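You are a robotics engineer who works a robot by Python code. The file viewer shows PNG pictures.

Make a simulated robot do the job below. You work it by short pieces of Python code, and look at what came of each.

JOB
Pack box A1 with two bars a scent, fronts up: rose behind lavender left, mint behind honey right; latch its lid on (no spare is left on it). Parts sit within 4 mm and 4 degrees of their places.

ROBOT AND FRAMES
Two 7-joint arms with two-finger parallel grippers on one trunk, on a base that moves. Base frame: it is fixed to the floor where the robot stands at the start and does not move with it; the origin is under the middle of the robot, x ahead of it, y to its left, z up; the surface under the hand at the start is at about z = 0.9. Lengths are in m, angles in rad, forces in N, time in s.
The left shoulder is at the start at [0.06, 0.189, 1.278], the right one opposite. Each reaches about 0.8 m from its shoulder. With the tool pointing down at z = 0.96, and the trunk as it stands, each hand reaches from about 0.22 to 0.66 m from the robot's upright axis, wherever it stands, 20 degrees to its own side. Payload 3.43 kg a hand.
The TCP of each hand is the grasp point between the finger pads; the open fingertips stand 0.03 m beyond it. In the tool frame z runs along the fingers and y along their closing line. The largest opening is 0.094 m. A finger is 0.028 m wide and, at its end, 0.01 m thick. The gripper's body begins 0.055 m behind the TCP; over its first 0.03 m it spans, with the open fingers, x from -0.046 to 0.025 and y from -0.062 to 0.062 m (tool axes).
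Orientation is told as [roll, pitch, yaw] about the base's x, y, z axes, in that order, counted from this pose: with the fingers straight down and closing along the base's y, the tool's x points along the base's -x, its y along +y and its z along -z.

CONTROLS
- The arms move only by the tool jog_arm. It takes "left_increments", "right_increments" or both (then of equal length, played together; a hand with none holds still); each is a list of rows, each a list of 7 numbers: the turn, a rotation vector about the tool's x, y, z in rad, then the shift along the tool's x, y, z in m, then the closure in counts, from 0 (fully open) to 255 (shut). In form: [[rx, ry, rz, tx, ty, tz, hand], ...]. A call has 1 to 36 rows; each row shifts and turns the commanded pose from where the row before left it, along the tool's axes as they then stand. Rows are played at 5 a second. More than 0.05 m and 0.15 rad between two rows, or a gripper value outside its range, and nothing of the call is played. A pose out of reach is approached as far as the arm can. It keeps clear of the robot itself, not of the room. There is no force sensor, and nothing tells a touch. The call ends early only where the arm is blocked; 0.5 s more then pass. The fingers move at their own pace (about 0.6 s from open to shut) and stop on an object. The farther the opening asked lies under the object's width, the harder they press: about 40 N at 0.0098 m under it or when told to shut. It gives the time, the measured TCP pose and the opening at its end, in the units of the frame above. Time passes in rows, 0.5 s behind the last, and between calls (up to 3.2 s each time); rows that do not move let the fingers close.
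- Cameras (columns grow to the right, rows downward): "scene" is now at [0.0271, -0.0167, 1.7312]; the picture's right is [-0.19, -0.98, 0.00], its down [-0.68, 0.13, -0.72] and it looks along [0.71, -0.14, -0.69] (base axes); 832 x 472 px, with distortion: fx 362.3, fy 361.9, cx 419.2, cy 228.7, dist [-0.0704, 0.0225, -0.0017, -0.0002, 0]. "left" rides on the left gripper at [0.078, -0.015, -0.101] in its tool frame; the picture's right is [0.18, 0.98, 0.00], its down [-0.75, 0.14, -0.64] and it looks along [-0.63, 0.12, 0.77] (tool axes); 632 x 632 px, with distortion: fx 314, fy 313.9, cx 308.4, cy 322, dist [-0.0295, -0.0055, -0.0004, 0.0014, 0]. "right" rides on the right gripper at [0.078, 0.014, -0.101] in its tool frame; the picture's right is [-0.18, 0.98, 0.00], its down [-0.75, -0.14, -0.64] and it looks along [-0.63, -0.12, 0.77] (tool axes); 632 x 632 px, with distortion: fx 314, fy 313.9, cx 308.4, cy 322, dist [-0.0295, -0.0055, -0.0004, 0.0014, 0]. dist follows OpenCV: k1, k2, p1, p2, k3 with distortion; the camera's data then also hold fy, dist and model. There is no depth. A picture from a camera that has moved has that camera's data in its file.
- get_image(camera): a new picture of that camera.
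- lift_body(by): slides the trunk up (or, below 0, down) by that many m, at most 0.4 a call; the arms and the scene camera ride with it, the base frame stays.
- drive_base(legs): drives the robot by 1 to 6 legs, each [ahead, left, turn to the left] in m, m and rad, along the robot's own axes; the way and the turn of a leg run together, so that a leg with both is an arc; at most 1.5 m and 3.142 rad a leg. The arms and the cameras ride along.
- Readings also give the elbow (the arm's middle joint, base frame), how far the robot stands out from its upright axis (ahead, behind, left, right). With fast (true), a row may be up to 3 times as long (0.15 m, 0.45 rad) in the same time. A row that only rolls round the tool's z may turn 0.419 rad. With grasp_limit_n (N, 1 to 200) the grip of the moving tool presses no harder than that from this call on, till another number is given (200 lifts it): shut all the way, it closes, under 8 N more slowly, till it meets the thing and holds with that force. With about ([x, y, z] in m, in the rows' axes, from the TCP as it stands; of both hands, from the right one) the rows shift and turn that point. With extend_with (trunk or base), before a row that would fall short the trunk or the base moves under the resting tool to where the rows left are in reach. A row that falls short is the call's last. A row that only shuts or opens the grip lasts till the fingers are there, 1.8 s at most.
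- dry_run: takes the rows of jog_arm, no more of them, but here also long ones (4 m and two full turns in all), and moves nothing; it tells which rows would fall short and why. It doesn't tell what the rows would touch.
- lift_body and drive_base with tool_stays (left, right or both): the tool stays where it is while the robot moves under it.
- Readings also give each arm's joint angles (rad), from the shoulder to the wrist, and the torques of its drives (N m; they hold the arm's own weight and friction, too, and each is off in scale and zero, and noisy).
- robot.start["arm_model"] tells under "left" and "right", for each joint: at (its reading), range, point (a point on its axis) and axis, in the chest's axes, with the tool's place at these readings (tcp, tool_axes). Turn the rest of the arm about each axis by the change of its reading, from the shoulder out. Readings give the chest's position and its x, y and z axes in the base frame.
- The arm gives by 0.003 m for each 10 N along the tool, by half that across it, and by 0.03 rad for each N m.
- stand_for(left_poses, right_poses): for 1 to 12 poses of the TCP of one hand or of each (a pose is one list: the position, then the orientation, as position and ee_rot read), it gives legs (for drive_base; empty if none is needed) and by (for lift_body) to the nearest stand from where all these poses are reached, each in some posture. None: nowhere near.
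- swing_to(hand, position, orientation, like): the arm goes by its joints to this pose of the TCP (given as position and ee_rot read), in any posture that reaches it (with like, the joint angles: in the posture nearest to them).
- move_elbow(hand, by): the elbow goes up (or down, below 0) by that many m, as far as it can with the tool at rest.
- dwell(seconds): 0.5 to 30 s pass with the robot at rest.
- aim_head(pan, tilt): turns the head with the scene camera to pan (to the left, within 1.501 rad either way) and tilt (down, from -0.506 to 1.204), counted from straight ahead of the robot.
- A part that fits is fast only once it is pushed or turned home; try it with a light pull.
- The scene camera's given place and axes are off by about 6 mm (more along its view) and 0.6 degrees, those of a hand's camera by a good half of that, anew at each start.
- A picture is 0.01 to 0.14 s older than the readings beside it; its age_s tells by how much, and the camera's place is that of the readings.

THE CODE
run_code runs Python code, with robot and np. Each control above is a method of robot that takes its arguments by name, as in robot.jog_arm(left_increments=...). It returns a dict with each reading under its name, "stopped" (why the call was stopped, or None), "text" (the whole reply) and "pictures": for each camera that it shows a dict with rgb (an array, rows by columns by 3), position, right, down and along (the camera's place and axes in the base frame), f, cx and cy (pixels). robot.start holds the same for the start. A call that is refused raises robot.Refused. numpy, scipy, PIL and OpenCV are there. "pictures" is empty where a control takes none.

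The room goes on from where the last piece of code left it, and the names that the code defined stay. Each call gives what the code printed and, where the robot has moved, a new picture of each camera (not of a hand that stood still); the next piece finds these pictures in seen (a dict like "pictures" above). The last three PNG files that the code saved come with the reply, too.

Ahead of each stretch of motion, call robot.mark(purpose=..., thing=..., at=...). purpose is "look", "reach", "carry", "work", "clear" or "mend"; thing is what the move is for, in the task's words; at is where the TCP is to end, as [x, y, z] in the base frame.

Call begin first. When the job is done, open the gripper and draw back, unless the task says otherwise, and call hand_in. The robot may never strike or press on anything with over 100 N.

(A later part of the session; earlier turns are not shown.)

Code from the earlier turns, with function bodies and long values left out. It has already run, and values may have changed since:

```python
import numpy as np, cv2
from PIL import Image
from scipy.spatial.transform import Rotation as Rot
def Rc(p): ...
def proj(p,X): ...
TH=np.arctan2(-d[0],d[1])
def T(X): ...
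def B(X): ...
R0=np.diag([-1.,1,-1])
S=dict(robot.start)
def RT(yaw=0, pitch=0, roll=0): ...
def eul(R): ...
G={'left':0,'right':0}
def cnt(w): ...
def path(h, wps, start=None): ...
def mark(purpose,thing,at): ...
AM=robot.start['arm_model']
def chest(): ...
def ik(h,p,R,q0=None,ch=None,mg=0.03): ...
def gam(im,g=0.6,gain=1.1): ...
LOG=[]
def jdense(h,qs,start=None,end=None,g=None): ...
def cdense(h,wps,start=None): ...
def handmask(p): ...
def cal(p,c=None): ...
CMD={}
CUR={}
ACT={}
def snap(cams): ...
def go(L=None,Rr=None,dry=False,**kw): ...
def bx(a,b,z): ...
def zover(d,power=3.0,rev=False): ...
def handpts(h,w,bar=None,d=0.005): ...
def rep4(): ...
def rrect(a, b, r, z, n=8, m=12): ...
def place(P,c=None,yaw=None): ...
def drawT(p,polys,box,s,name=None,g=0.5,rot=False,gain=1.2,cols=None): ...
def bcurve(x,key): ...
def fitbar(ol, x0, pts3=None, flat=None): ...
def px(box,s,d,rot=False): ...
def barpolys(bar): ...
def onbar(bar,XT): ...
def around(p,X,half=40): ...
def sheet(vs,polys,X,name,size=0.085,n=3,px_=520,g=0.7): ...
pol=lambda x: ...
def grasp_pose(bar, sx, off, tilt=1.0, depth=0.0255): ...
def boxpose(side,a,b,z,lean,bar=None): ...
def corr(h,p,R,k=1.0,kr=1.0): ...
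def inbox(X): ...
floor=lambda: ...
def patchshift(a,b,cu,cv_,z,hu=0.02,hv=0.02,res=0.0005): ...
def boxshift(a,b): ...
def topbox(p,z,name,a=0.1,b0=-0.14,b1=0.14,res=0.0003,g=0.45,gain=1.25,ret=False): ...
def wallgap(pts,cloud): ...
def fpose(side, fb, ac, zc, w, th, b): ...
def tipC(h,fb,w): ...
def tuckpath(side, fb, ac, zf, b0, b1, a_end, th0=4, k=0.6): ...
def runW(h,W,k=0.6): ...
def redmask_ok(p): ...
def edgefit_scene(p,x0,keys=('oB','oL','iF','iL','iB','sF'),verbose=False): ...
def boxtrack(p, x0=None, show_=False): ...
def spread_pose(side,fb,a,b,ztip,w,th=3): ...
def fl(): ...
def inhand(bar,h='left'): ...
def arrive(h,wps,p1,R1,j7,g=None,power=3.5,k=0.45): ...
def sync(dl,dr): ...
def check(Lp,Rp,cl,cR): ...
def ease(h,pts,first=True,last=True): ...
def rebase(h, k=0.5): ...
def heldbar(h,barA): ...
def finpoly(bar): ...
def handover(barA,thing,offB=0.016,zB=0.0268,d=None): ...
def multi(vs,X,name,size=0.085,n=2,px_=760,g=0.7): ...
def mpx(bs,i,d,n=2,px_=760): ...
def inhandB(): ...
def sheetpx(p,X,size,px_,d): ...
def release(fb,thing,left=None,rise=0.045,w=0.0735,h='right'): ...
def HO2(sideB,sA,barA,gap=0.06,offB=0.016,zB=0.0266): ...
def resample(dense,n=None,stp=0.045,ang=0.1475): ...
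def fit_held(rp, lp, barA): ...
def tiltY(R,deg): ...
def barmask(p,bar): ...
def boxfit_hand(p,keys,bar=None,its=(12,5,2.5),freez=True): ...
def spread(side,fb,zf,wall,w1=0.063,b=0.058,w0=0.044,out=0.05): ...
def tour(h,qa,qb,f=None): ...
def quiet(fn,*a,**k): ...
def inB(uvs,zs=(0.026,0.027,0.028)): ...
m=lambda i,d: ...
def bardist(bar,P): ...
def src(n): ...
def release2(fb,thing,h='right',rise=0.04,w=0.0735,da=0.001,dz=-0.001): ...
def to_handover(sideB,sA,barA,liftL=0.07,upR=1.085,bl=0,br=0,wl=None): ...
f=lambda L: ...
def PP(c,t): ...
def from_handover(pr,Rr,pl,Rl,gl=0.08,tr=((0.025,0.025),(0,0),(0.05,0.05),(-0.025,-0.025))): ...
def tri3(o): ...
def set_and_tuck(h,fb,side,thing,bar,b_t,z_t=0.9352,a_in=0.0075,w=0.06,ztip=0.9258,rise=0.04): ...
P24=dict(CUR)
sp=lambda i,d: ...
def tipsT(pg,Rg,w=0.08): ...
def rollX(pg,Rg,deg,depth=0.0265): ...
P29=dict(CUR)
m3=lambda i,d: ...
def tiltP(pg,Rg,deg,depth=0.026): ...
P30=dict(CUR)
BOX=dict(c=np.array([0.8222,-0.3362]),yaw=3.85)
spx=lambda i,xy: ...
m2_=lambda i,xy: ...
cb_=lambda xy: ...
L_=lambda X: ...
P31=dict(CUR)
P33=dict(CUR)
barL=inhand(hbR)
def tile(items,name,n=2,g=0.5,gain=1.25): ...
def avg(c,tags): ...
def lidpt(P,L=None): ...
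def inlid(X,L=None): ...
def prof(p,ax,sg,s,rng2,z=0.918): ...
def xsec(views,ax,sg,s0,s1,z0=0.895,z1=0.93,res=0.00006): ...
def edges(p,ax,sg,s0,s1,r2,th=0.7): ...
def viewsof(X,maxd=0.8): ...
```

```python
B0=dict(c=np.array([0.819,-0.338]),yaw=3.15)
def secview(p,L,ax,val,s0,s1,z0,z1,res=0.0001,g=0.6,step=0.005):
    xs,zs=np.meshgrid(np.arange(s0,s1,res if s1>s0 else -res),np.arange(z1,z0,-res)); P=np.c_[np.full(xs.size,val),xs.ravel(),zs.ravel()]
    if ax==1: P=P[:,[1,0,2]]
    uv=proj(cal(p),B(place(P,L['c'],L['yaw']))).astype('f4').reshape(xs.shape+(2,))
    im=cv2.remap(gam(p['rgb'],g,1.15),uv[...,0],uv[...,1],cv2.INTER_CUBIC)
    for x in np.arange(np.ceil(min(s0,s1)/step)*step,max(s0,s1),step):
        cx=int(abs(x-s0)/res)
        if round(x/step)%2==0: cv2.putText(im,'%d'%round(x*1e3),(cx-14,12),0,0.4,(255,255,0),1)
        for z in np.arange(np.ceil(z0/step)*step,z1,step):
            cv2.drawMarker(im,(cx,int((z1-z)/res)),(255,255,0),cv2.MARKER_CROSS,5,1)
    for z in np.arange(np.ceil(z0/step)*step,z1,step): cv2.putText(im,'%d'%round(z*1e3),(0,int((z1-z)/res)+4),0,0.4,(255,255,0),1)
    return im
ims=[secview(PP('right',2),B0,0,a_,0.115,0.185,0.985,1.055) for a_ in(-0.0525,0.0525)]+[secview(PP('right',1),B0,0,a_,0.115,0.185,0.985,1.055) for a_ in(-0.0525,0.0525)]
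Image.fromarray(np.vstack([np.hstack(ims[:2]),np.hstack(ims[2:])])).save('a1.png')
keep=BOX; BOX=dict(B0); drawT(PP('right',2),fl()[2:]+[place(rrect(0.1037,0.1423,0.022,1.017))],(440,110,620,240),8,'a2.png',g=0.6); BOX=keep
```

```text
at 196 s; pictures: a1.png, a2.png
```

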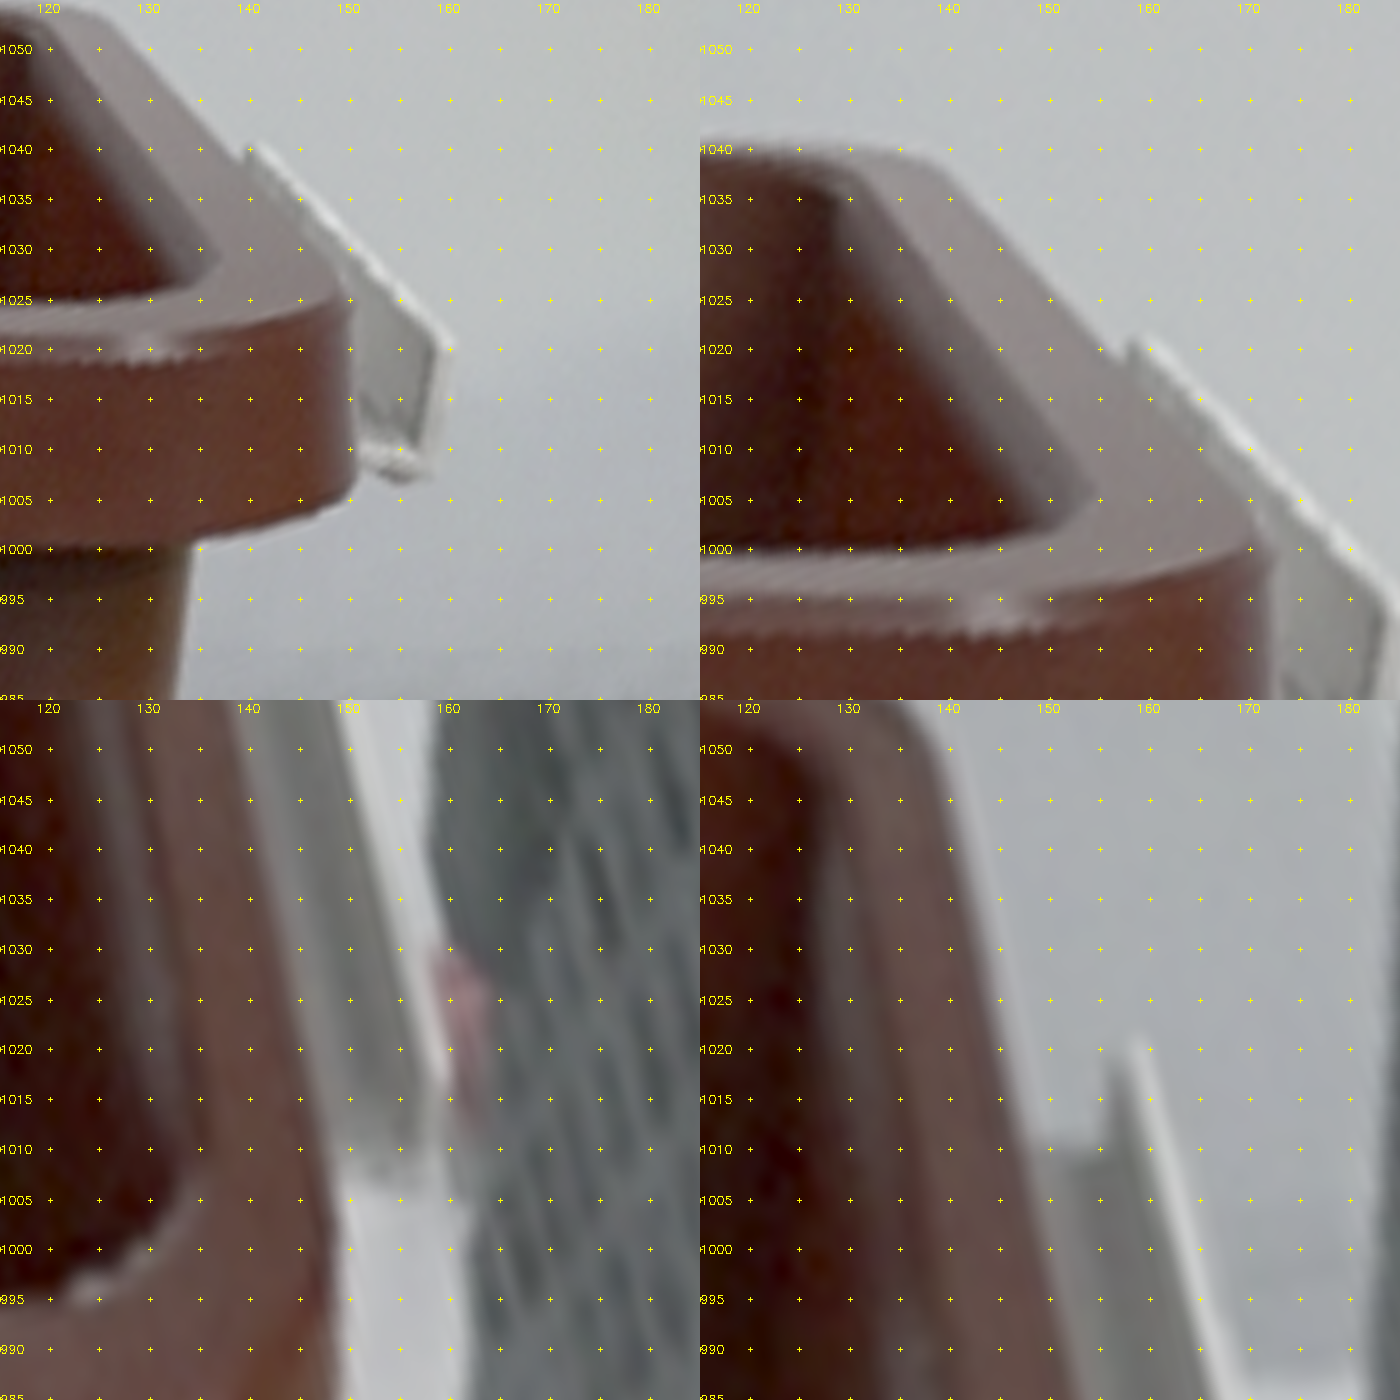

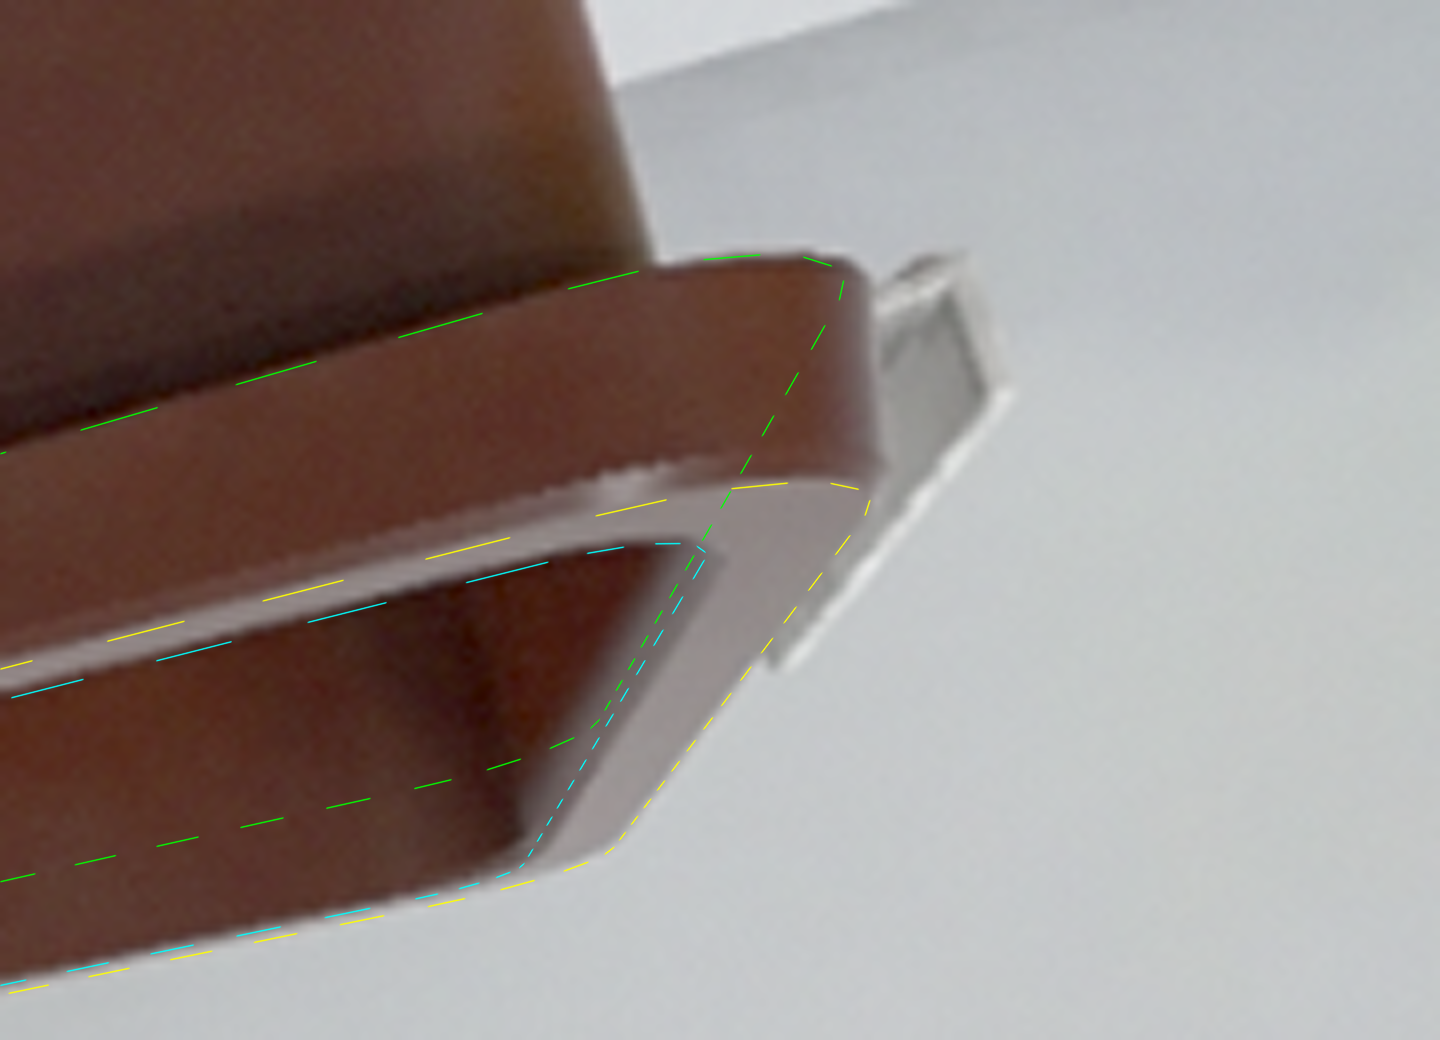

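```python
LID=dict(c=np.array([0.562,-0.303]),yaw=-3.4)
def lidgrip(L,s,ztip,tilt=0,b=0.1255,a=0.0):
    R=Rot.from_euler('z',L['yaw'],degrees=True).as_matrix()@Rot.from_euler('x',-s*tilt,degrees=True).as_matrix()@RT(0)
    return place(np.array([[a,s*b,ztip]]),L['c'],L['yaw'])[0]-R[:,2]*0.03,R
for nm,L,z,t,b in(('pick',LID,0.912,0,0.1255),('lift',dict(c=np.array([0.6,-0.31]),yaw=-2),1.07,0,0.1255),('set',BOX,1.039,0,0.1255),('latch',BOX,1.0,40,0.15),('latch',BOX,1.03,30,0.15)):
    for h,s in(('left',1),('right',-1)):
        p,R=lidgrip(L,s,z,t,b); q,e,a=ik(h,p,R,[0,0.9,0.3,1.3,-0.5*(t>0),0.4,0]); print(nm,h,np.round(p,3),np.round(-R[:,2],2),np.round(q,2),round(e,4),round(a,2))
print({k:v for k,v in S.items() if 'out' in k or 'base' in k or 'elbow' in k})
def posebase(p,R): 
    Rb=Rot.from_euler('z',TH).as_matrix()@R; return [float(x) for x in list(B(p))+list(Rot.from_matrix(Rb@R0.T).as_euler('xyz'))]
print(posebase(*ACT['left']),S.get('left_position'),S.get('left_ee_rot'))
r=robot.stand_for(left_poses=[posebase(*lidgrip(LID,1,0.912)),posebase(*lidgrip(BOX,1,1.039)),posebase(*lidgrip(BOX,1,1.0,40,0.15))],right_poses=[posebase(*lidgrip(LID,-1,0.912)),posebase(*lidgrip(BOX,-1,1.039)),posebase(*lidgrip(BOX,-1,1.0,40,0.15))]); print(r['text'])
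```

```text
pick left [ 0.569 -0.178  0.942] [-0. -0.  1.] [-1.03  0.67  0.95  1.53  0.48 -0.    0.49] 0.0 0.02
pick right [ 0.555 -0.428  0.942] [-0. -0.  1.] [ 0.74  0.73  0.91  1.93 -0.   -0.43 -0.67] 0.0 0.01
lift left [ 0.604 -0.185  1.1  ] [-0. -0.  1.] [-0.95  0.4   0.47  1.99 -0.    0.28  0.91] 0.0 0.03
lift right [ 0.596 -0.435  1.1  ] [-0. -0.  1.] [ 0.63  0.3   0.47  2.37 -0.3  -0.   -0.3 ] 0.0 0.02
set left [ 0.814 -0.211  1.069] [-0. -0.  1.] [-0.62  0.91  0.25  1.29 -0.    0.69  0.69] 0.0 0.01
set right [ 0.831 -0.461  1.069] [-0. -0.  1.] [ 0.36  0.77  0.34  1.49  0.    0.54 -0.43] 0.0 0.01
latch left [ 0.811 -0.167  1.023] [-0.04  0.64  0.77] [-0.27  0.61  1.12  0.94  1.31  0.68 -0.81] 0.0 0.04
latch right [ 0.834 -0.505  1.023] [ 0.04 -0.64  0.77] [ 0.65  1.34 -0.21  1.46  0.61  0.93 -1.14] 0.017 11.17
latch left [ 0.811 -0.172  1.056] [-0.03  0.5   0.87] [-0.35  0.54  0.95  1.13  1.05  0.55 -0.5 ] 0.0 0.03
latch right [ 0.833 -0.501  1.056] [ 0.03 -0.5   0.87] [ 0.61  1.24 -0.21  1.49  0.49  0.93 -1.02] 0.008 5.08
{'left_elbow': [0.6325, 0.1034, 1.4102], 'right_elbow': [0.598, -0.4815, 1.4421], 'stands out': [0.53, 0.257, 0.476, 0.27], "left joints allow a turn about the tool's z of": [2.967, -2.967], "right joints allow a turn about the tool's z of": [4.538, -1.396]}
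[0.6527966528982497, 0.11804541068475226, 0.9343195923581121, 0.0021984883761412277, -0.1354256873323192, 0.5925532491197671] [0.6524, 0.1173, 0.9345] [0.0, -0.133, 0.595]
legs: None
by: None
at 196 s; pictures: scene
```

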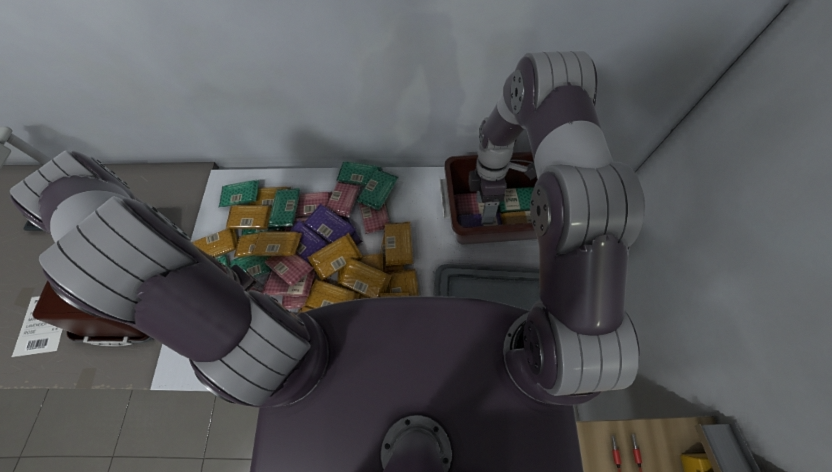

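```python
def sf(L=None,Rr=None):
    kw={}
    if L: kw['left_poses']=[posebase(*x) for x in L]
    if Rr: kw['right_poses']=[posebase(*x) for x in Rr]
    return robot.stand_for(**kw)['text'].replace('\n',' ')
LIFT=dict(c=np.array([0.6,-0.31]),yaw=-2)
for nm,L,z,t,b in(('pick',LID,0.912,0,0.1255),('lift',LIFT,1.07,0,0.1255),('set',BOX,1.039,0,0.1255),('latch40',BOX,1.0,40,0.15),('latch30',BOX,1.03,30,0.15)):
    print(nm,'L',sf([lidgrip(L,1,z,t,b)]),'| R',sf(None,[lidgrip(L,-1,z,t,b)]))
print(sf([lidgrip(LID,1,0.912),lidgrip(LIFT,1,1.07),lidgrip(BOX,1,1.039)],[lidgrip(LID,-1,0.912),lidgrip(LIFT,-1,1.07),lidgrip(BOX,-1,1.039)]))
print(AM['right']['range']); print(np.round(AM['right']['point'],3)); print(np.round(AM['right']['axis'],2)); print(AM['right']['at'],AM['right']['tcp'])
```

```text
pick L legs: [] by: 0.0 | R legs: [] by: 0.0
lift L legs: [] by: -0.1 | R legs: [] by: 0.0
set L legs: [[0.0, 0.0, -0.262]] by: 0.0 | R legs: [] by: 0.0
latch40 L legs: [] by: 0.0 | R legs: [[0.0, -0.075, 0.0], [0.0, 0.0, 0.262]] by: -0.1
latch30 L legs: [] by: 0.0 | R legs: [[0.0, -0.075, 0.0], [0.0, 0.0, 0.262]] by: 0.0
legs: [[0.0, 0.075, 0.0], [0.0, 0.0, -0.262]] by: 0.0
[[-2.25147, 2.25147], [-0.31416, 2.70526], [-0.45379, 1.65806], [0.03491, 2.56563], [-2.86234, 2.86234], [-2.00713, 0.95993], [-3.00197, 3.00197]]
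[[ 0.059 -0.189 -0.1  ]
 [ 0.058 -0.189  0.   ]
 [ 0.057 -0.189  0.159]
 [ 0.132 -0.18   0.303]
 [ 0.208 -0.172  0.25 ]
 [ 0.308 -0.16   0.096]
 [ 0.308 -0.16   0.026]]
[[ 0.   -0.   -1.  ]
 [-0.11  0.99 -0.  ]
 [-0.11  0.99 -0.  ]
 [-0.11  0.99 -0.  ]
 [ 0.55  0.06 -0.84]
 [-0.11  0.99 -0.  ]
 [ 0.   -0.   -1.  ]]
[-0.11432, -0.00716, 0.27489, 2.29371, 0.0, 0.58015, 0.11414] [0.3085, -0.1601, -0.1087]
at 196 s; pictures: scene
```

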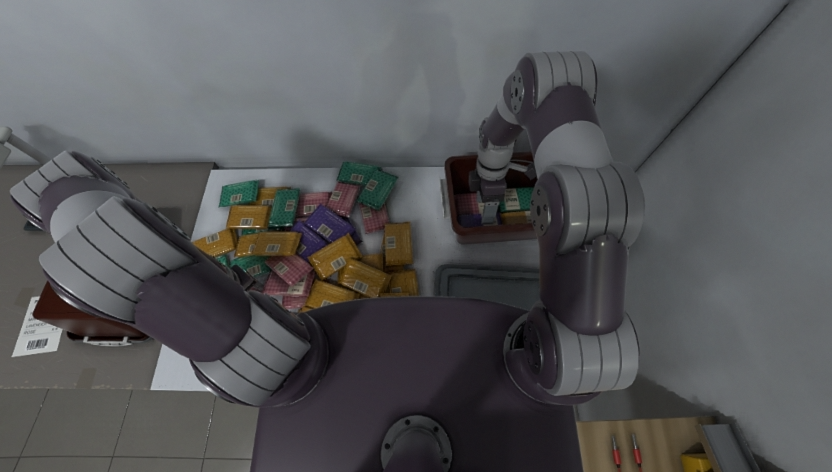

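```python
rebase('left');rebase('right'); G['right']=cnt(0.0625)
def boxposeL(a,b,z,lean=0,bar=None):
    bar=barL if bar is None else bar
    Rb_=Rot.from_euler('z',BOX['yaw'],degrees=True).as_matrix()@Rot.from_euler('y',-lean,degrees=True).as_matrix()@RT(-90); Rt=Rb_@bar[1].T
    return bx(a,b,z)-Rt@bar[0],Rt
pt,Rt=boxposeL(0.030,0.058,0.9415,1); ph,Rh=boxposeL(0.028,0.058,1.075,1); print(pt,eul(Rt),ik('left',pt,Rt,[-0.6,1.1,0.3,1.0,0,0.6,-0.5]))
print(sf([(pt,Rt)]),sf([(ph,Rh)]))
p,R=CMD['left']; s1=p+R@[0.003,0.014,0]+[0,0,0.004]; s2=s1+[0,0.004,0.09]
d1=cdense('left',[(s1,None),(s2,None)]); qa=ik('left',s2,R)[0]; qb=ik('left',ph,Rh,[-0.66,1.07,0.18,0.95,0.14,0.84,-0.93])[0]; print(qa,qb)
pr,Rr=lidgrip(LID,-1,1.02); p,R=CMD['right']
dr=cdense('right',[(p+[0.004,-0.005,0.09],None),(np.array([0.72,-0.42,1.12]),Rot.from_rotvec(Rot.from_matrix(Rr@R.T).as_rotvec()*0.5).as_matrix()@R),(pr,Rr,cnt(0.035))])
print(ik('right',pr,Rr,[0.74,0.73,0.91,1.93,0,-0.43,-0.67]))
qm1=qa+(qb-qa)*0.1; qm1[4]=0; qm2=qa+(qb-qa)*0.4; qm2[4]=0
dl=d1+zover(jdense('left',[qa,qm1,qm2,qb],start=d1[-1],end=(ph,Rh)),3.0)[1:]
Lp,Rp=sync(dl,dr); go(Lp,Rp,dry=True); print(np.round([x[0] for x in Lp],3))
```

```text
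[ 0.8496 -0.3028  0.9676] [-86.2863  -7.759    1.0092] (array([-0.6852,  1.4557,  0.1272,  0.677 ,  0.1222,  0.7802, -0.9027]), np.float64(2.966390937097203e-05), np.float64(0.009930719586990653))
legs: [[0.0, 0.0, -0.262]] by: -0.1 legs: [[0.0, 0.0, -0.262]] by: 0.0
[ 0.9917  0.4067  0.8106  1.9252 -0.0928 -0.1387 -0.0183] [-0.6879  1.085   0.1578  0.9215  0.1117  0.875  -0.8847]
(array([ 0.7364,  0.3492,  0.7442,  2.2889, -0.0038, -0.24  , -0.673 ]), np.float64(1.314906332269971e-05), np.float64(0.0007912528407534054))
22 every row is in reach
[[ 0.579  0.307  0.966]
 [ 0.579  0.308  1.009]
 [ 0.601  0.31   1.037]
 [ 0.641  0.306  1.05 ]
 [ 0.676  0.297  1.059]
 [ 0.711  0.284  1.067]
 [ 0.746  0.265  1.073]
 [ 0.779  0.242  1.079]
 [ 0.81   0.214  1.084]
 [ 0.838  0.182  1.088]
 [ 0.862  0.146  1.092]
 [ 0.882  0.108  1.094]
 [ 0.897  0.068  1.096]
 [ 0.908  0.027  1.098]
 [ 0.915 -0.015  1.099]
 [ 0.918 -0.058  1.1  ]
 [ 0.916 -0.101  1.1  ]
 [ 0.91  -0.144  1.101]
 [ 0.9   -0.186  1.101]
 [ 0.886 -0.226  1.101]
 [ 0.869 -0.265  1.101]
 [ 0.848 -0.303  1.101]]
at 196 s; pictures: scene
```

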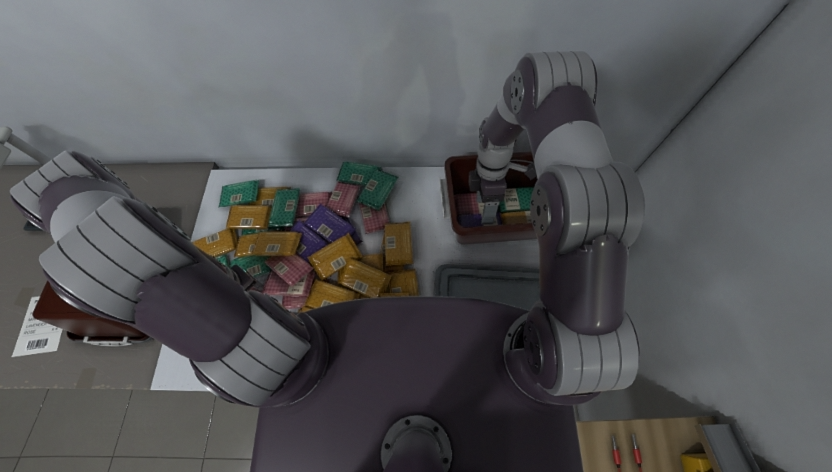

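```python
def latchpose(s,b,z,tilt,pitch=0,a=0.0,L=None,yo=0.0):
    L=L or BOX
    R=Rot.from_euler('z',L['yaw'],degrees=True).as_matrix()@Rot.from_euler('x',-s*tilt,degrees=True).as_matrix()@RT(0,-pitch)
    return place(np.array([[a,s*b,z]]),L['c'],L['yaw'])[0]-R@[0,-s*yo,0.03],R
c0,C0=chest()
for dz in(0,-0.05,0.05):
  for tilt in(20,25,30,35):
    row=[]
    for pitch in(0,8,15,25):
        w=[]
        for b,z in((0.153,0.995),(0.15,1.035)):
            p,R=latchpose(-1,b,z,tilt,pitch,yo=0.01); q,e,a=ik('right',p,R,[0.5,1.0,0.2,1.3,0.7,0.7,-1],ch=(c0+[0,0,dz],C0)); w.append((round(q[2],2),round(q[5],2),round(a,1)))
        row.append(w)
    print(dz,tilt,str(row).replace('np.float64',''))
print(-latchpose(-1,0.15,1,30,15)[1][:,2])
```

```text
0 20 [[((0.15), (0.89), (0.0)), ((0.14), (0.93), (0.0))], [((0.23), (0.74), (0.0)), ((0.22), (0.78), (0.0))], [((0.32), (0.65), (0.0)), ((0.29), (0.68), (0.0))], [((0.55), (0.61), (0.0)), ((0.5), (0.62), (0.0))]]
0 25 [[((-0.2), (0.93), (1.6)), ((-0.21), (0.93), (2.5))], [((0.2), (0.86), (0.0)), ((0.19), (0.89), (0.0))], [((0.28), (0.76), (0.0)), ((0.27), (0.79), (0.0))], [((0.46), (0.7), (0.0)), ((0.43), (0.72), (0.0))]]
0 30 [[((-0.21), (0.93), (4.9)), ((-0.21), (0.93), (5.7))], [((-0.18), (0.93), (0.6)), ((-0.2), (0.93), (1.5))], [((0.24), (0.87), (0.0)), ((0.24), (0.9), (0.0))], [((0.39), (0.8), (0.0)), ((0.37), (0.82), (0.0))]]
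0 35 [[((-0.21), (0.93), (8.3)), ((-0.21), (0.93), (9.1))], [((-0.21), (0.93), (4.3)), ((-0.21), (0.93), (5.0))], [((-0.19), (0.93), (1.2)), ((-0.2), (0.93), (1.9))], [((0.33), (0.9), (0.0)), ((0.33), (0.92), (0.0))]]
-0.05 20 [[((-0.1), (0.93), (0.1)), ((-0.2), (0.93), (1.6))], [((0.21), (0.8), (0.0)), ((0.19), (0.85), (0.0))], [((0.28), (0.7), (0.0)), ((0.25), (0.74), (0.0))], [((0.48), (0.63), (0.0)), ((0.41), (0.66), (0.0))]]
-0.05 25 [[((-0.21), (0.93), (3.1)), ((-0.21), (0.93), (4.6))], [((0.19), (0.91), (0.0)), ((-0.1), (0.93), (0.1))], [((0.26), (0.81), (0.0)), ((0.23), (0.85), (0.0))], [((0.41), (0.73), (0.0)), ((0.36), (0.76), (0.0))]]
-0.05 30 [[((-0.21), (0.93), (6.3)), ((-0.21), (0.93), (7.8))], [((-0.2), (0.93), (2.0)), ((-0.21), (0.93), (3.4))], [((0.23), (0.91), (0.0)), ((-0.06), (0.93), (0.1))], [((0.36), (0.83), (0.0)), ((0.33), (0.86), (0.0))]]
-0.05 35 [[((-0.21), (0.93), (9.7)), ((-0.21), (0.93), (11.0))], [((-0.21), (0.93), (5.6)), ((-0.21), (0.93), (6.9))], [((-0.2), (0.93), (2.4)), ((-0.21), (0.93), (3.7))], [((0.32), (0.93), (0.0)), ((-0.03), (0.93), (0.1))]]
0.05 20 [[((0.15), (0.86), (0.0)), ((0.16), (0.88), (0.0))], [((0.23), (0.71), (0.0)), ((0.23), (0.73), (0.0))], [((0.33), (0.62), (0.0)), ((0.33), (0.64), (0.0))], [((0.59), (0.59), (0.0)), ((0.58), (0.6), (0.0))]]
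0.05 25 [[((-0.19), (0.93), (0.8)), ((-0.2), (0.93), (1.1))], [((0.19), (0.83), (0.0)), ((0.2), (0.84), (0.0))], [((0.28), (0.73), (0.0)), ((0.29), (0.75), (0.0))], [((0.48), (0.69), (0.0)), ((0.47), (0.7), (0.0))]]
0.05 30 [[((-0.21), (0.93), (4.1)), ((-0.21), (0.93), (4.4))], [((-0.05), (0.93), (0.1)), ((-0.13), (0.93), (0.2))], [((0.24), (0.85), (0.0)), ((0.25), (0.86), (0.0))], [((0.39), (0.79), (0.0)), ((0.4), (0.79), (0.0))]]
0.05 35 [[((-0.21), (0.93), (7.6)), ((-0.21), (0.93), (7.8))], [((-0.21), (0.93), (3.6)), ((-0.21), (0.93), (3.8))], [((-0.18), (0.93), (0.6)), ((-0.18), (0.93), (0.8))], [((0.32), (0.89), (0.0)), ((0.34), (0.89), (0.0))]]
[-0.2258 -0.4993  0.8365]
at 196 s; pictures: none, as the robot has not moved
```

```python
def polar_delay(h,d,pw=1.7):
    c,C=chest(); sh=(c+C@np.array(AM[h]['point'][0]))[:2]; out=[]; n=len(d)
    e=[(p-0.205*R[:,2])[:2]-sh for p,R,g in d]; e=[x/np.linalg.norm(x) for x in e]
    r=np.array([(p[:2]-sh)@x for (p,R,g),x in zip(d,e)]); rl=r[0]+(r[-1]-r[0])*np.linspace(0,1,n)**pw
    return [(p+np.r_[x*(li-ri),0],R,g) for (p,R,g),x,ri,li in zip(d,e,r,rl)]
p,R=CMD['left']; s1=p+R@[0.003,0.013,0]+[0,0,0.003]; s2=s1+[0,0.004,0.085]
L0=path('left',[(p+(s1-p)*0.4+[0,0,0.001],None,None,1),(s1,None,None,1),(s1+[0,0.002,0.008],None,None,1)])
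d1=cdense('left',[(s2,None)],start=L0[-1])
pr,Rr=lidgrip(LID,-1,0.99); p,R=CMD['right']
dr=cdense('right',[(p+[0.006,-0.005,0.09],None),(np.array([0.72,-0.385,1.115]),RT(50)),(pr+[0.03,0,0.04],RT(5),cnt(0.035)),(pr,Rr,cnt(0.035))])
for f2 in(0.4,0.5,0.6,0.3):
    qm1=qa+(qb-qa)*0.1; qm1[4]=0; qm2=qa+(qb-qa)*f2; qm2[4]=0
    dl=d1+zover(polar_delay('left',jdense('left',[qa,qm1,qm2,qb],start=d1[-1],end=(ph,Rh))),4.0)[1:]
    Lp=L0+ease('left',resample(dl),first=False); Rp=ease('right',resample(dr,len(Lp)-6))
    dn=path('left',[(pt,Rt,None,4)],start=Lp[-1])
    if go(Lp+dn,Rp,dry=True): break
print(np.round([x[0] for x in Lp],3))
cl=handpts('left',0.069,(barL[0][0],barL[0][2]-0.003)); cR=handpts('right',0.06); check(Lp,Rp,cl,cR); print(wallgap(Lp[-8:]+dn,handpts('left',0.069)))
```

```text
28 every row is in reach
[[ 0.587  0.3    0.937]
 [ 0.58   0.304  0.938]
 [ 0.58   0.306  0.946]
 [ 0.58   0.307  0.99 ]
 [ 0.588  0.303  1.03 ]
 [ 0.619  0.284  1.051]
 [ 0.644  0.269  1.063]
 [ 0.669  0.251  1.072]
 [ 0.694  0.232  1.08 ]
 [ 0.719  0.21   1.086]
 [ 0.744  0.185  1.09 ]
 [ 0.768  0.157  1.094]
 [ 0.791  0.124  1.096]
 [ 0.813  0.087  1.098]
 [ 0.832  0.047  1.1  ]
 [ 0.847  0.005  1.1  ]
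 [ 0.858 -0.038  1.101]
 [ 0.865 -0.082  1.101]
 [ 0.869 -0.126  1.101]
 [ 0.869 -0.171  1.101]
 [ 0.865 -0.216  1.101]
 [ 0.858 -0.26   1.101]
 [ 0.851 -0.289  1.101]
 [ 0.848 -0.303  1.101]]
gaps [0.494 0.504 0.511 0.513 0.509 0.498 0.498 0.494 0.487 0.478 0.465 0.449 0.431 0.413 0.394 0.377 0.359 0.342 0.321 0.297 0.268 0.239 0.219 0.21 ]
L min z [0.898 0.899 0.907 0.951 0.991 1.012 1.024 1.033 1.041 1.047 1.052 1.055 1.058 1.06  1.062 1.062 1.063 1.063 1.063 1.063 1.063 1.062 1.062 1.062] max u 0.921 v -0.344 0.356
R min z [0.974 0.998 1.032 1.056 1.063 1.069 1.074 1.078 1.082 1.084 1.085 1.082 1.077 1.07  1.061 1.05  1.037 1.019 1.    0.99 ] max u 0.897 v -0.479 -0.235
wall [  25.4   30.4   69.  9000.  9000.  9000.  9000.  9000.  9000.  9000.  9000.  9000.  9000.  9000.  9000.  9000.  -157.1 -178.6 -196.  -204.6]
24 every row is in reach
[9000.  9000.  9000.  9000.  9000.  9000.  9000.  9000.    19.6   14.2   10.1    5.9]
at 196 s; pictures: scene
```

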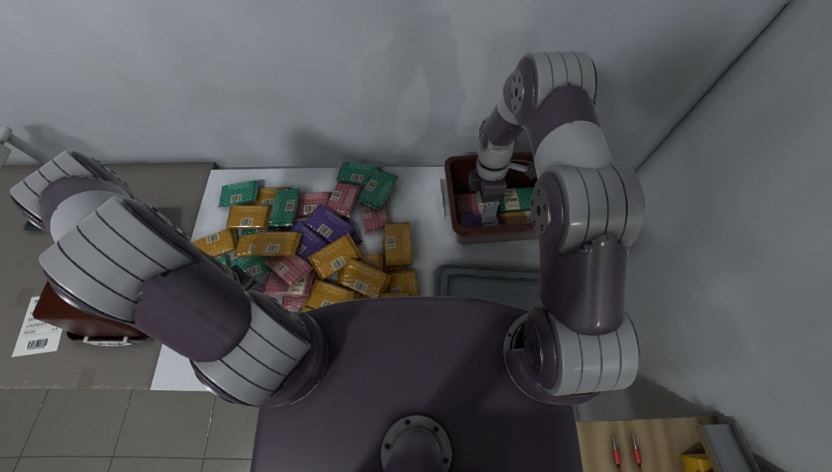

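```python
mark('carry','rose bar',pt)
go(Lp,Rp,grasp_limit_n=35); snap(['scene']); P34=dict(CUR)
nb=boxfit_hand(CUR['left'],['oF','oB','oR'],barL[0])
drawT(CUR['left'],fl()[2:]+finpoly(heldbar('left',barL)),(0,0,632,480),2.2,'c.png',g=0.55)
topbox(CUR['left'],0.9269,'t.png',a=0.09,b0=-0.06,b1=0.13,res=0.00022)
```

```text
left at [ 0.8486 -0.3009  1.1016] ypr [-86.3  -8.    1.1] act-cmd [1.1 2.  0.5] [-0.23 -0.07  0.03] read-act [-0.3 -1.2 -0.4] w 0.0683 q [-0.682, 1.168, -0.028, 1.072, 0.122, 0.824, -0.901]
right at [ 0.5581 -0.43    1.0168] ypr [-3.2 -0.1  0.3] act-cmd [ 3.6 -1.7 -3.2] [ 0.26 -0.08  0.22] read-act [-1.8 -0.2 -0.7] w 0.035 q [0.737, -0.117, 1.513, 1.738, 0.278, 0.009, -0.962]
[('oF', 36, -0.0, 0.2), ('oB', 31, 0.0, 0.2)] [ 0.8203 -0.3402] 3.92 dz 0.9
at 202 s; pictures: scene, right, left, c.png, t.png
```

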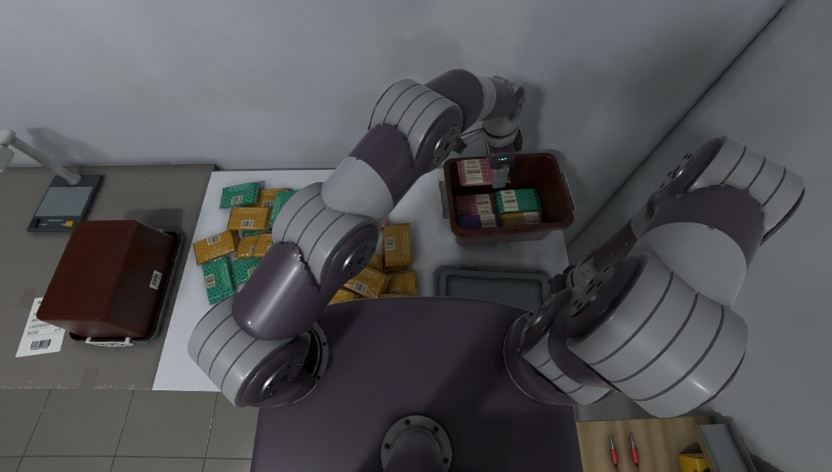

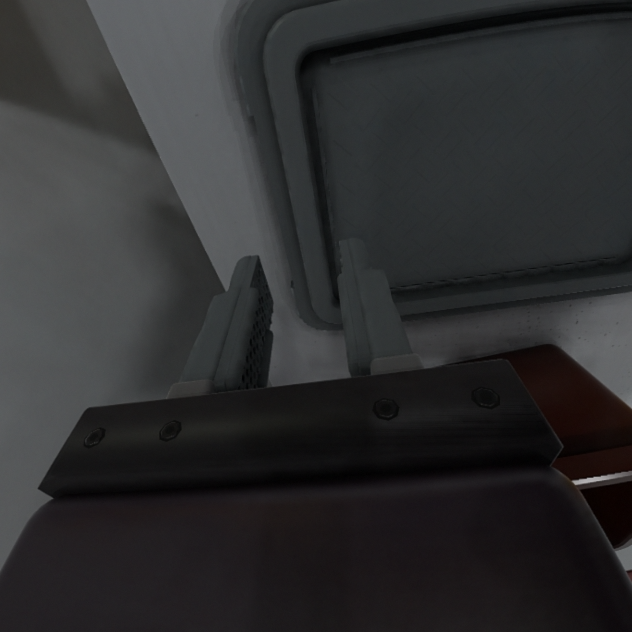

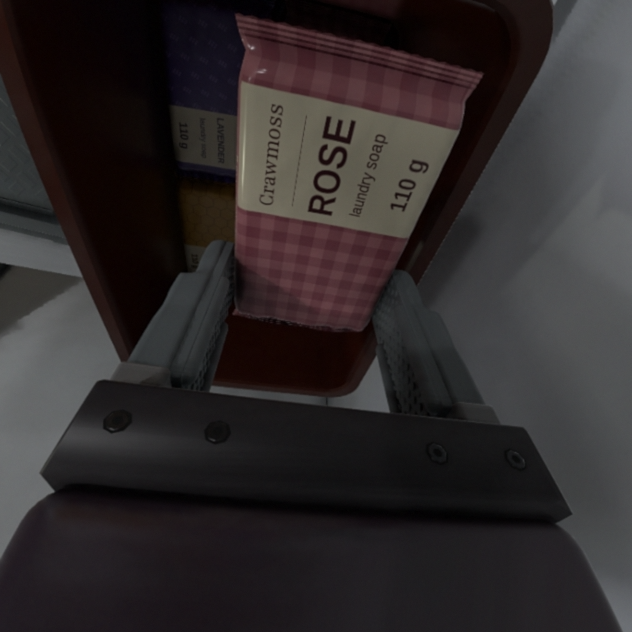

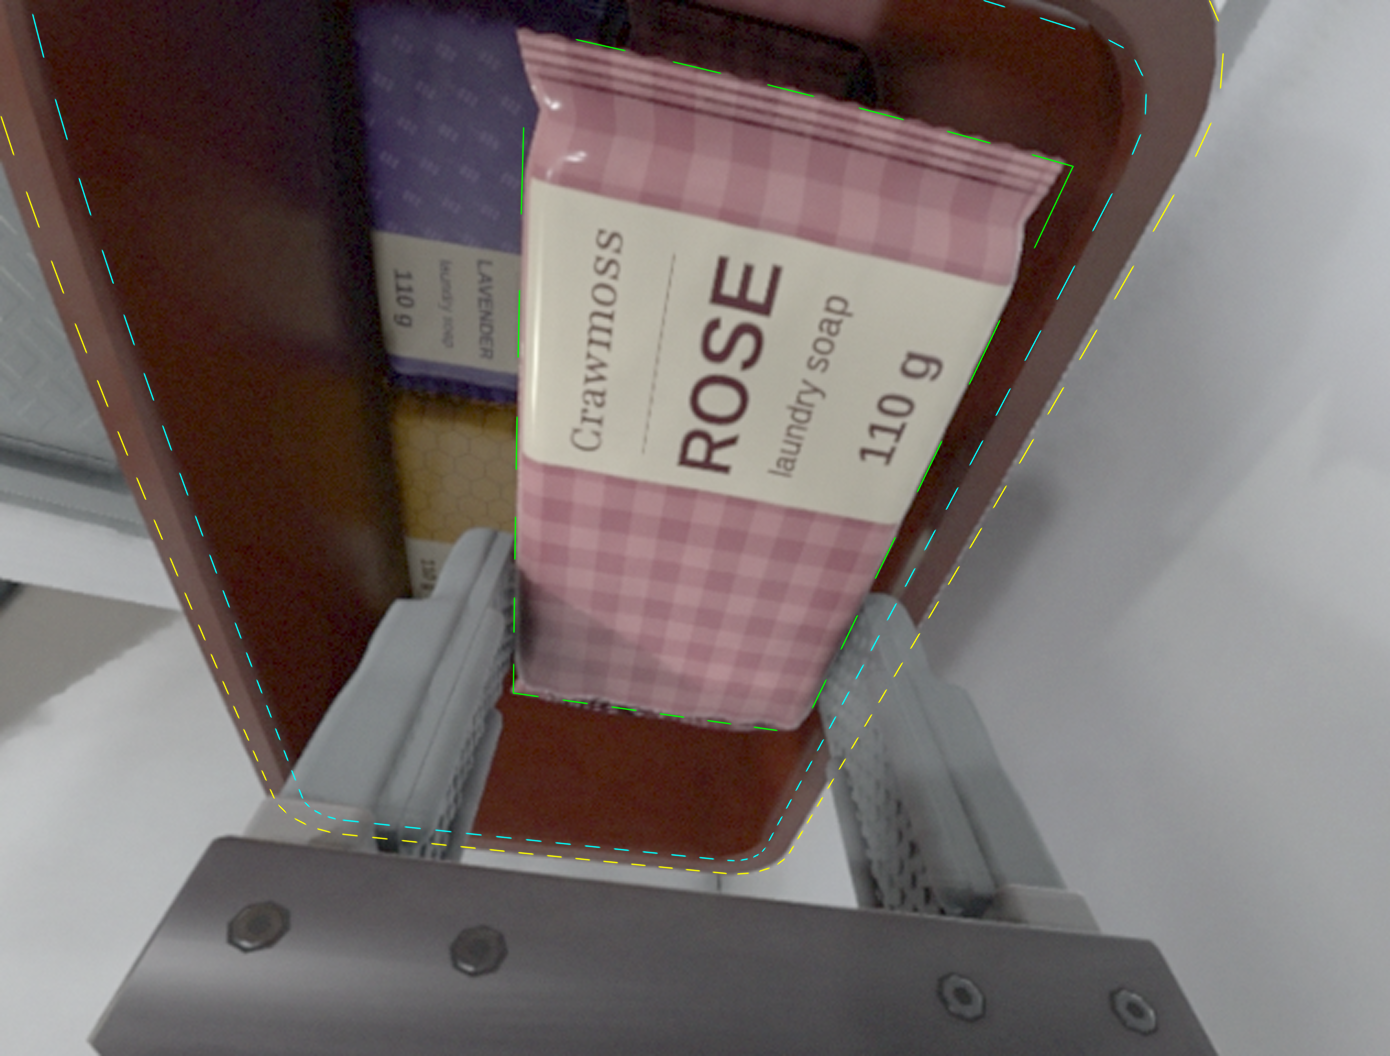

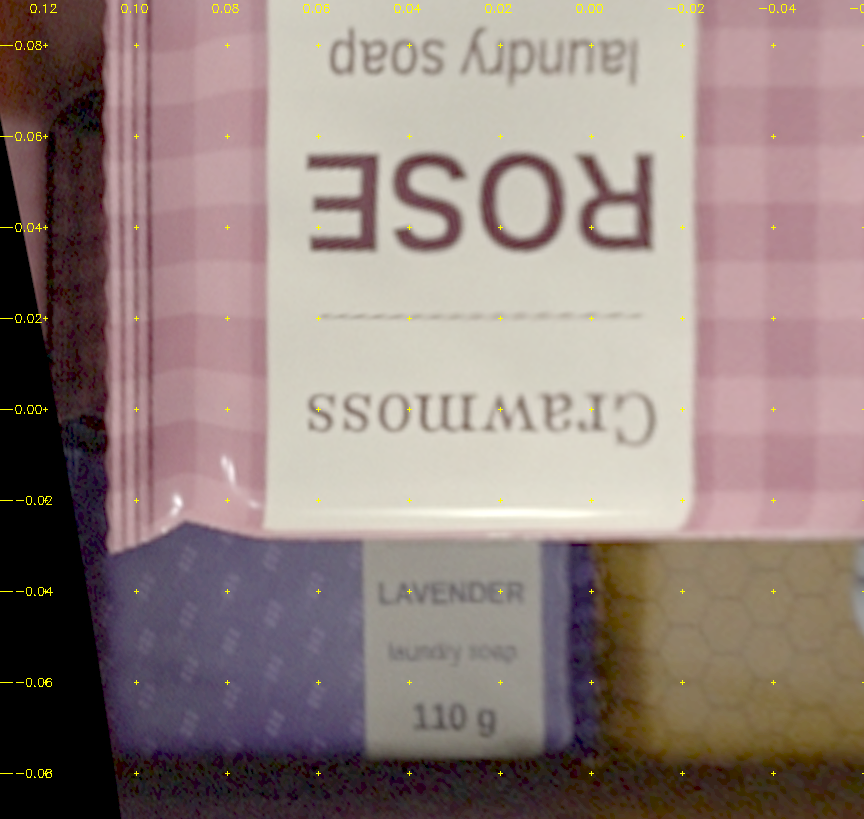

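```python
barL[0][1]=-0.0004
p_,R_=boxposeL(0.0285,0.0575,0.962,1); pl,Rl=corr('left',p_,R_,0.6,0.7)
Lp=ease('left',path('left',[(pl,Rl,None,4)])); assert go(Lp,None,dry=True)
go(Lp,None,grasp_limit_n=35); snap(['scene']); P35=dict(CUR)
print('bar',inbox(heldbar('left',barL)[0]))
nb=boxfit_hand(CUR['left'],['oF','oB'],barL[0])
drawT(CUR['left'],fl()[2:]+[place(rrect(0.0347,0.0572,0.001,0.9269)+[0.029,0.0575,0])],(0,0,632,480),2.2,'c.png',g=0.5)
topbox(CUR['left'],0.9269,'t.png',a=0.09,b0=-0.06,b1=0.13,res=0.00022)
```

```text
6 every row is in reach
left at [ 0.8494 -0.305   0.9876] ypr [-86.3  -7.9   1.1] act-cmd [ 1.5 -0.4 -0.3] [-0.28 -0.13 -0.02] read-act [ 0.   0.  -0.1] w 0.0683 q [-0.688, 1.457, -0.01, 0.852, 0.133, 0.737, -0.911]
bar [[0.0293 0.0558 0.9614]]
[('oB', 3, -0.0, 0.1)] [ 0.8247 -0.336 ] 5.13 dz 0.0
at 204 s; pictures: scene, left, c.png, t.png
```

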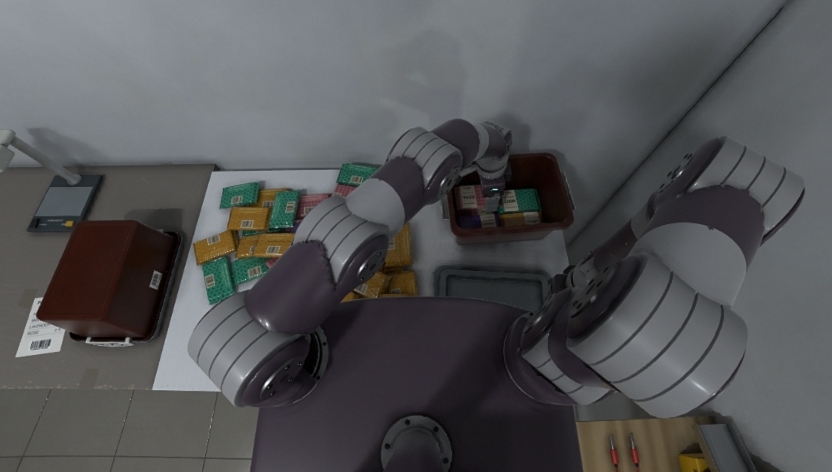

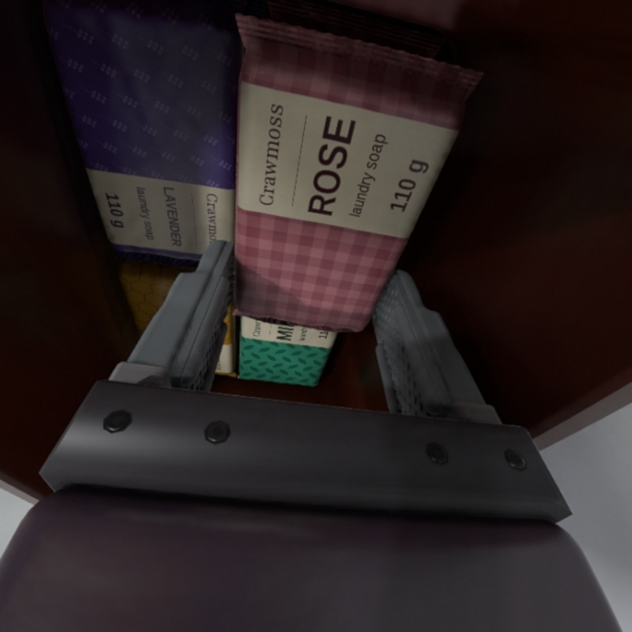

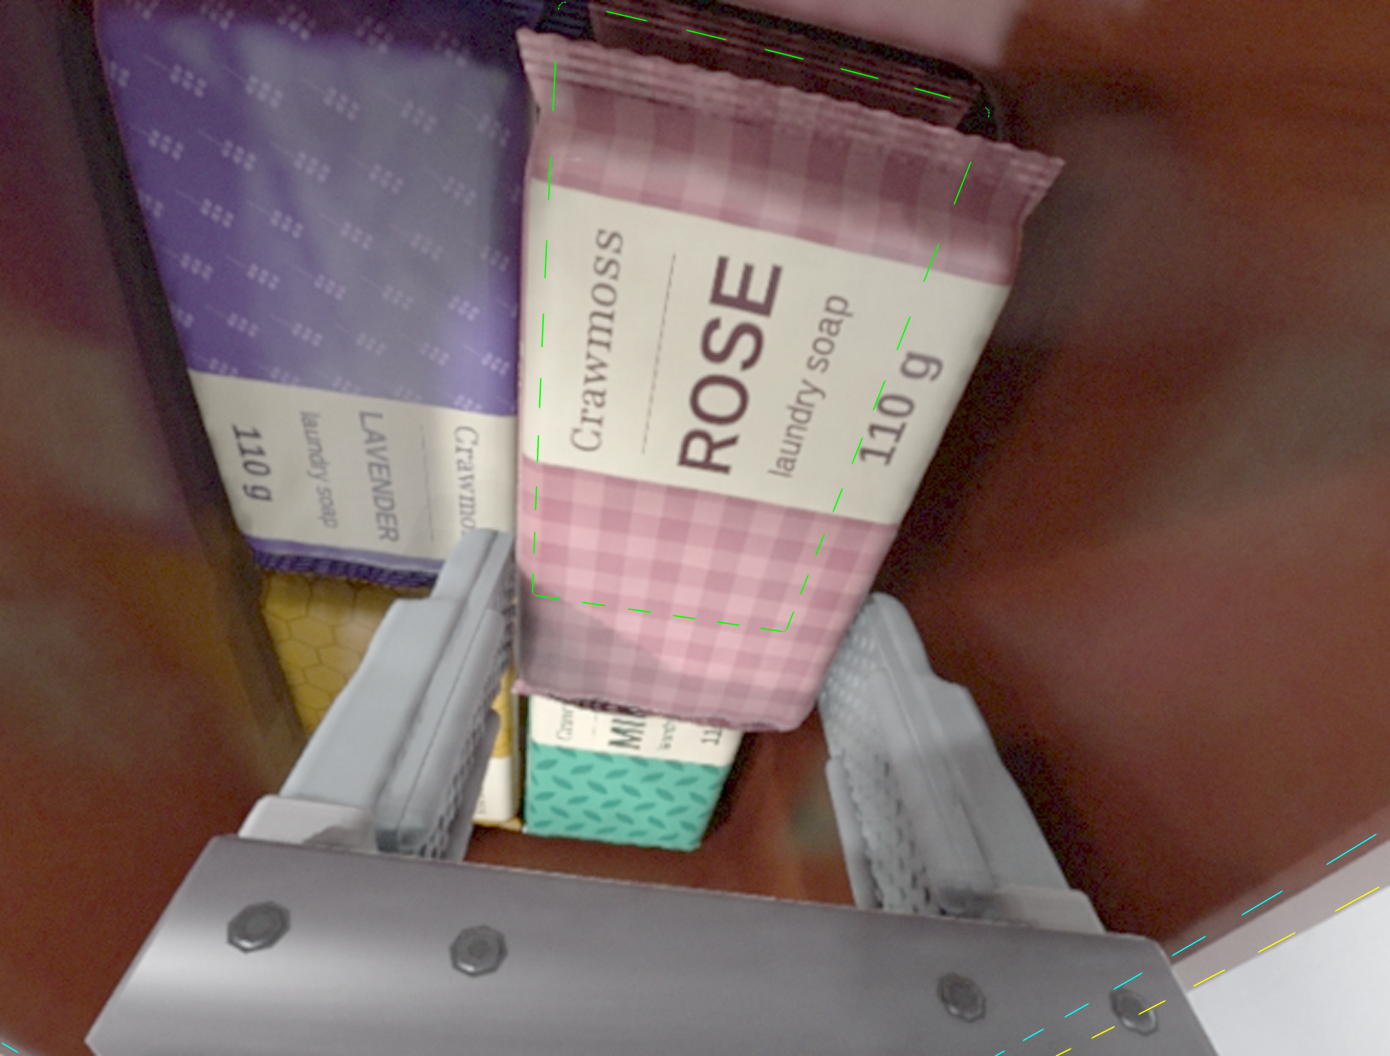

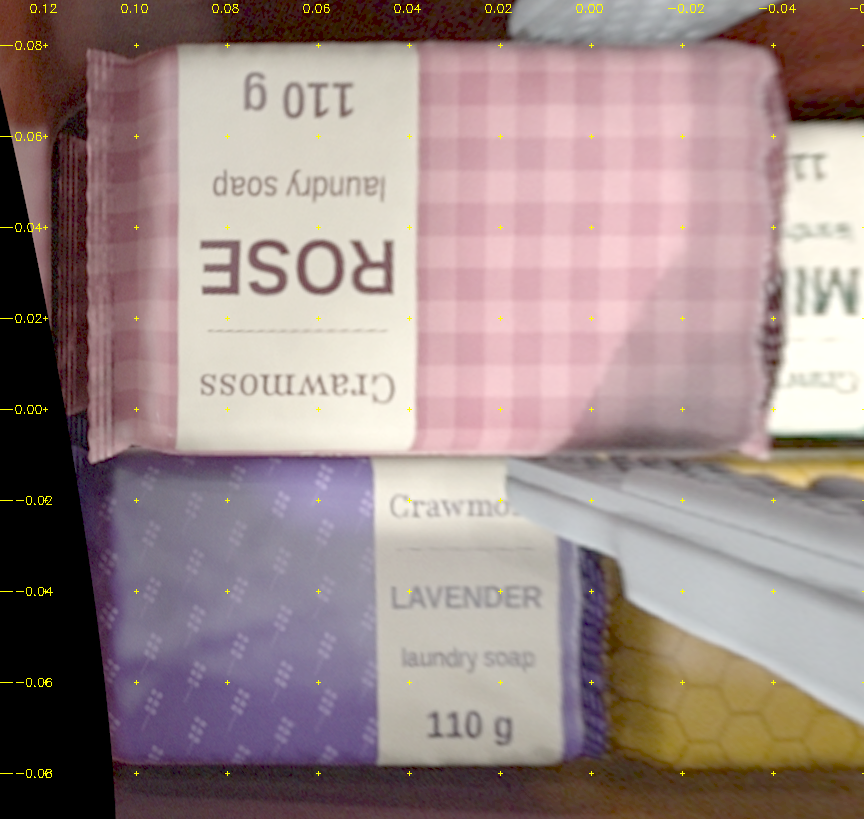

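```python
p_,R_=boxposeL(0.0293,0.0558,0.9428,1); pl,Rl=corr('left',p_,R_,0.85,0.7)
Lp=ease('left',path('left',[(pl,Rl,None,2)]),first=False); go(Lp,None,grasp_limit_n=35)
l=inbox(heldbar('left',barL)[0])[0]; print('bar',l,tipC('left',1,0.069))
assert abs(l[0]-0.0295)<0.002 and abs(l[1]-0.056)<0.0025 and abs(l[2]-0.9425)<0.0025
release2(1,'rose bar',h='left',da=0.0,dz=-0.0005); P36=dict(CUR)
topbox(CUR['left'],0.9269,'t.png',a=0.09,b0=-0.13,b1=0.13,res=0.00022)
```

```text
left at [ 0.8488 -0.3044  0.9709] ypr [-86.4  -8.    1.1] act-cmd [0.7 0.2 1.7] [-0.42 -0.15 -0.08] read-act [ 0.2 -0.5 -1.2] w 0.0683 q [-0.688, 1.515, -0.019, 0.799, 0.131, 0.74, -0.911]
bar [0.0288 0.0563 0.9447] [[-0.0052  0.0258  0.9406]
 [ 0.0638  0.0258  0.9419]]
left at [ 0.8445 -0.3074  1.0108] ypr [-86.2  -7.7   0.9] act-cmd [ 0.4 -2.5  2.1] [-0.1   0.02  0.06] read-act [0.8 0.6 0.4] w 0.0732 q [-0.695, 1.375, 0.009, 0.916, 0.127, 0.742, -0.899]
at 207 s; pictures: scene, left, t.png
```

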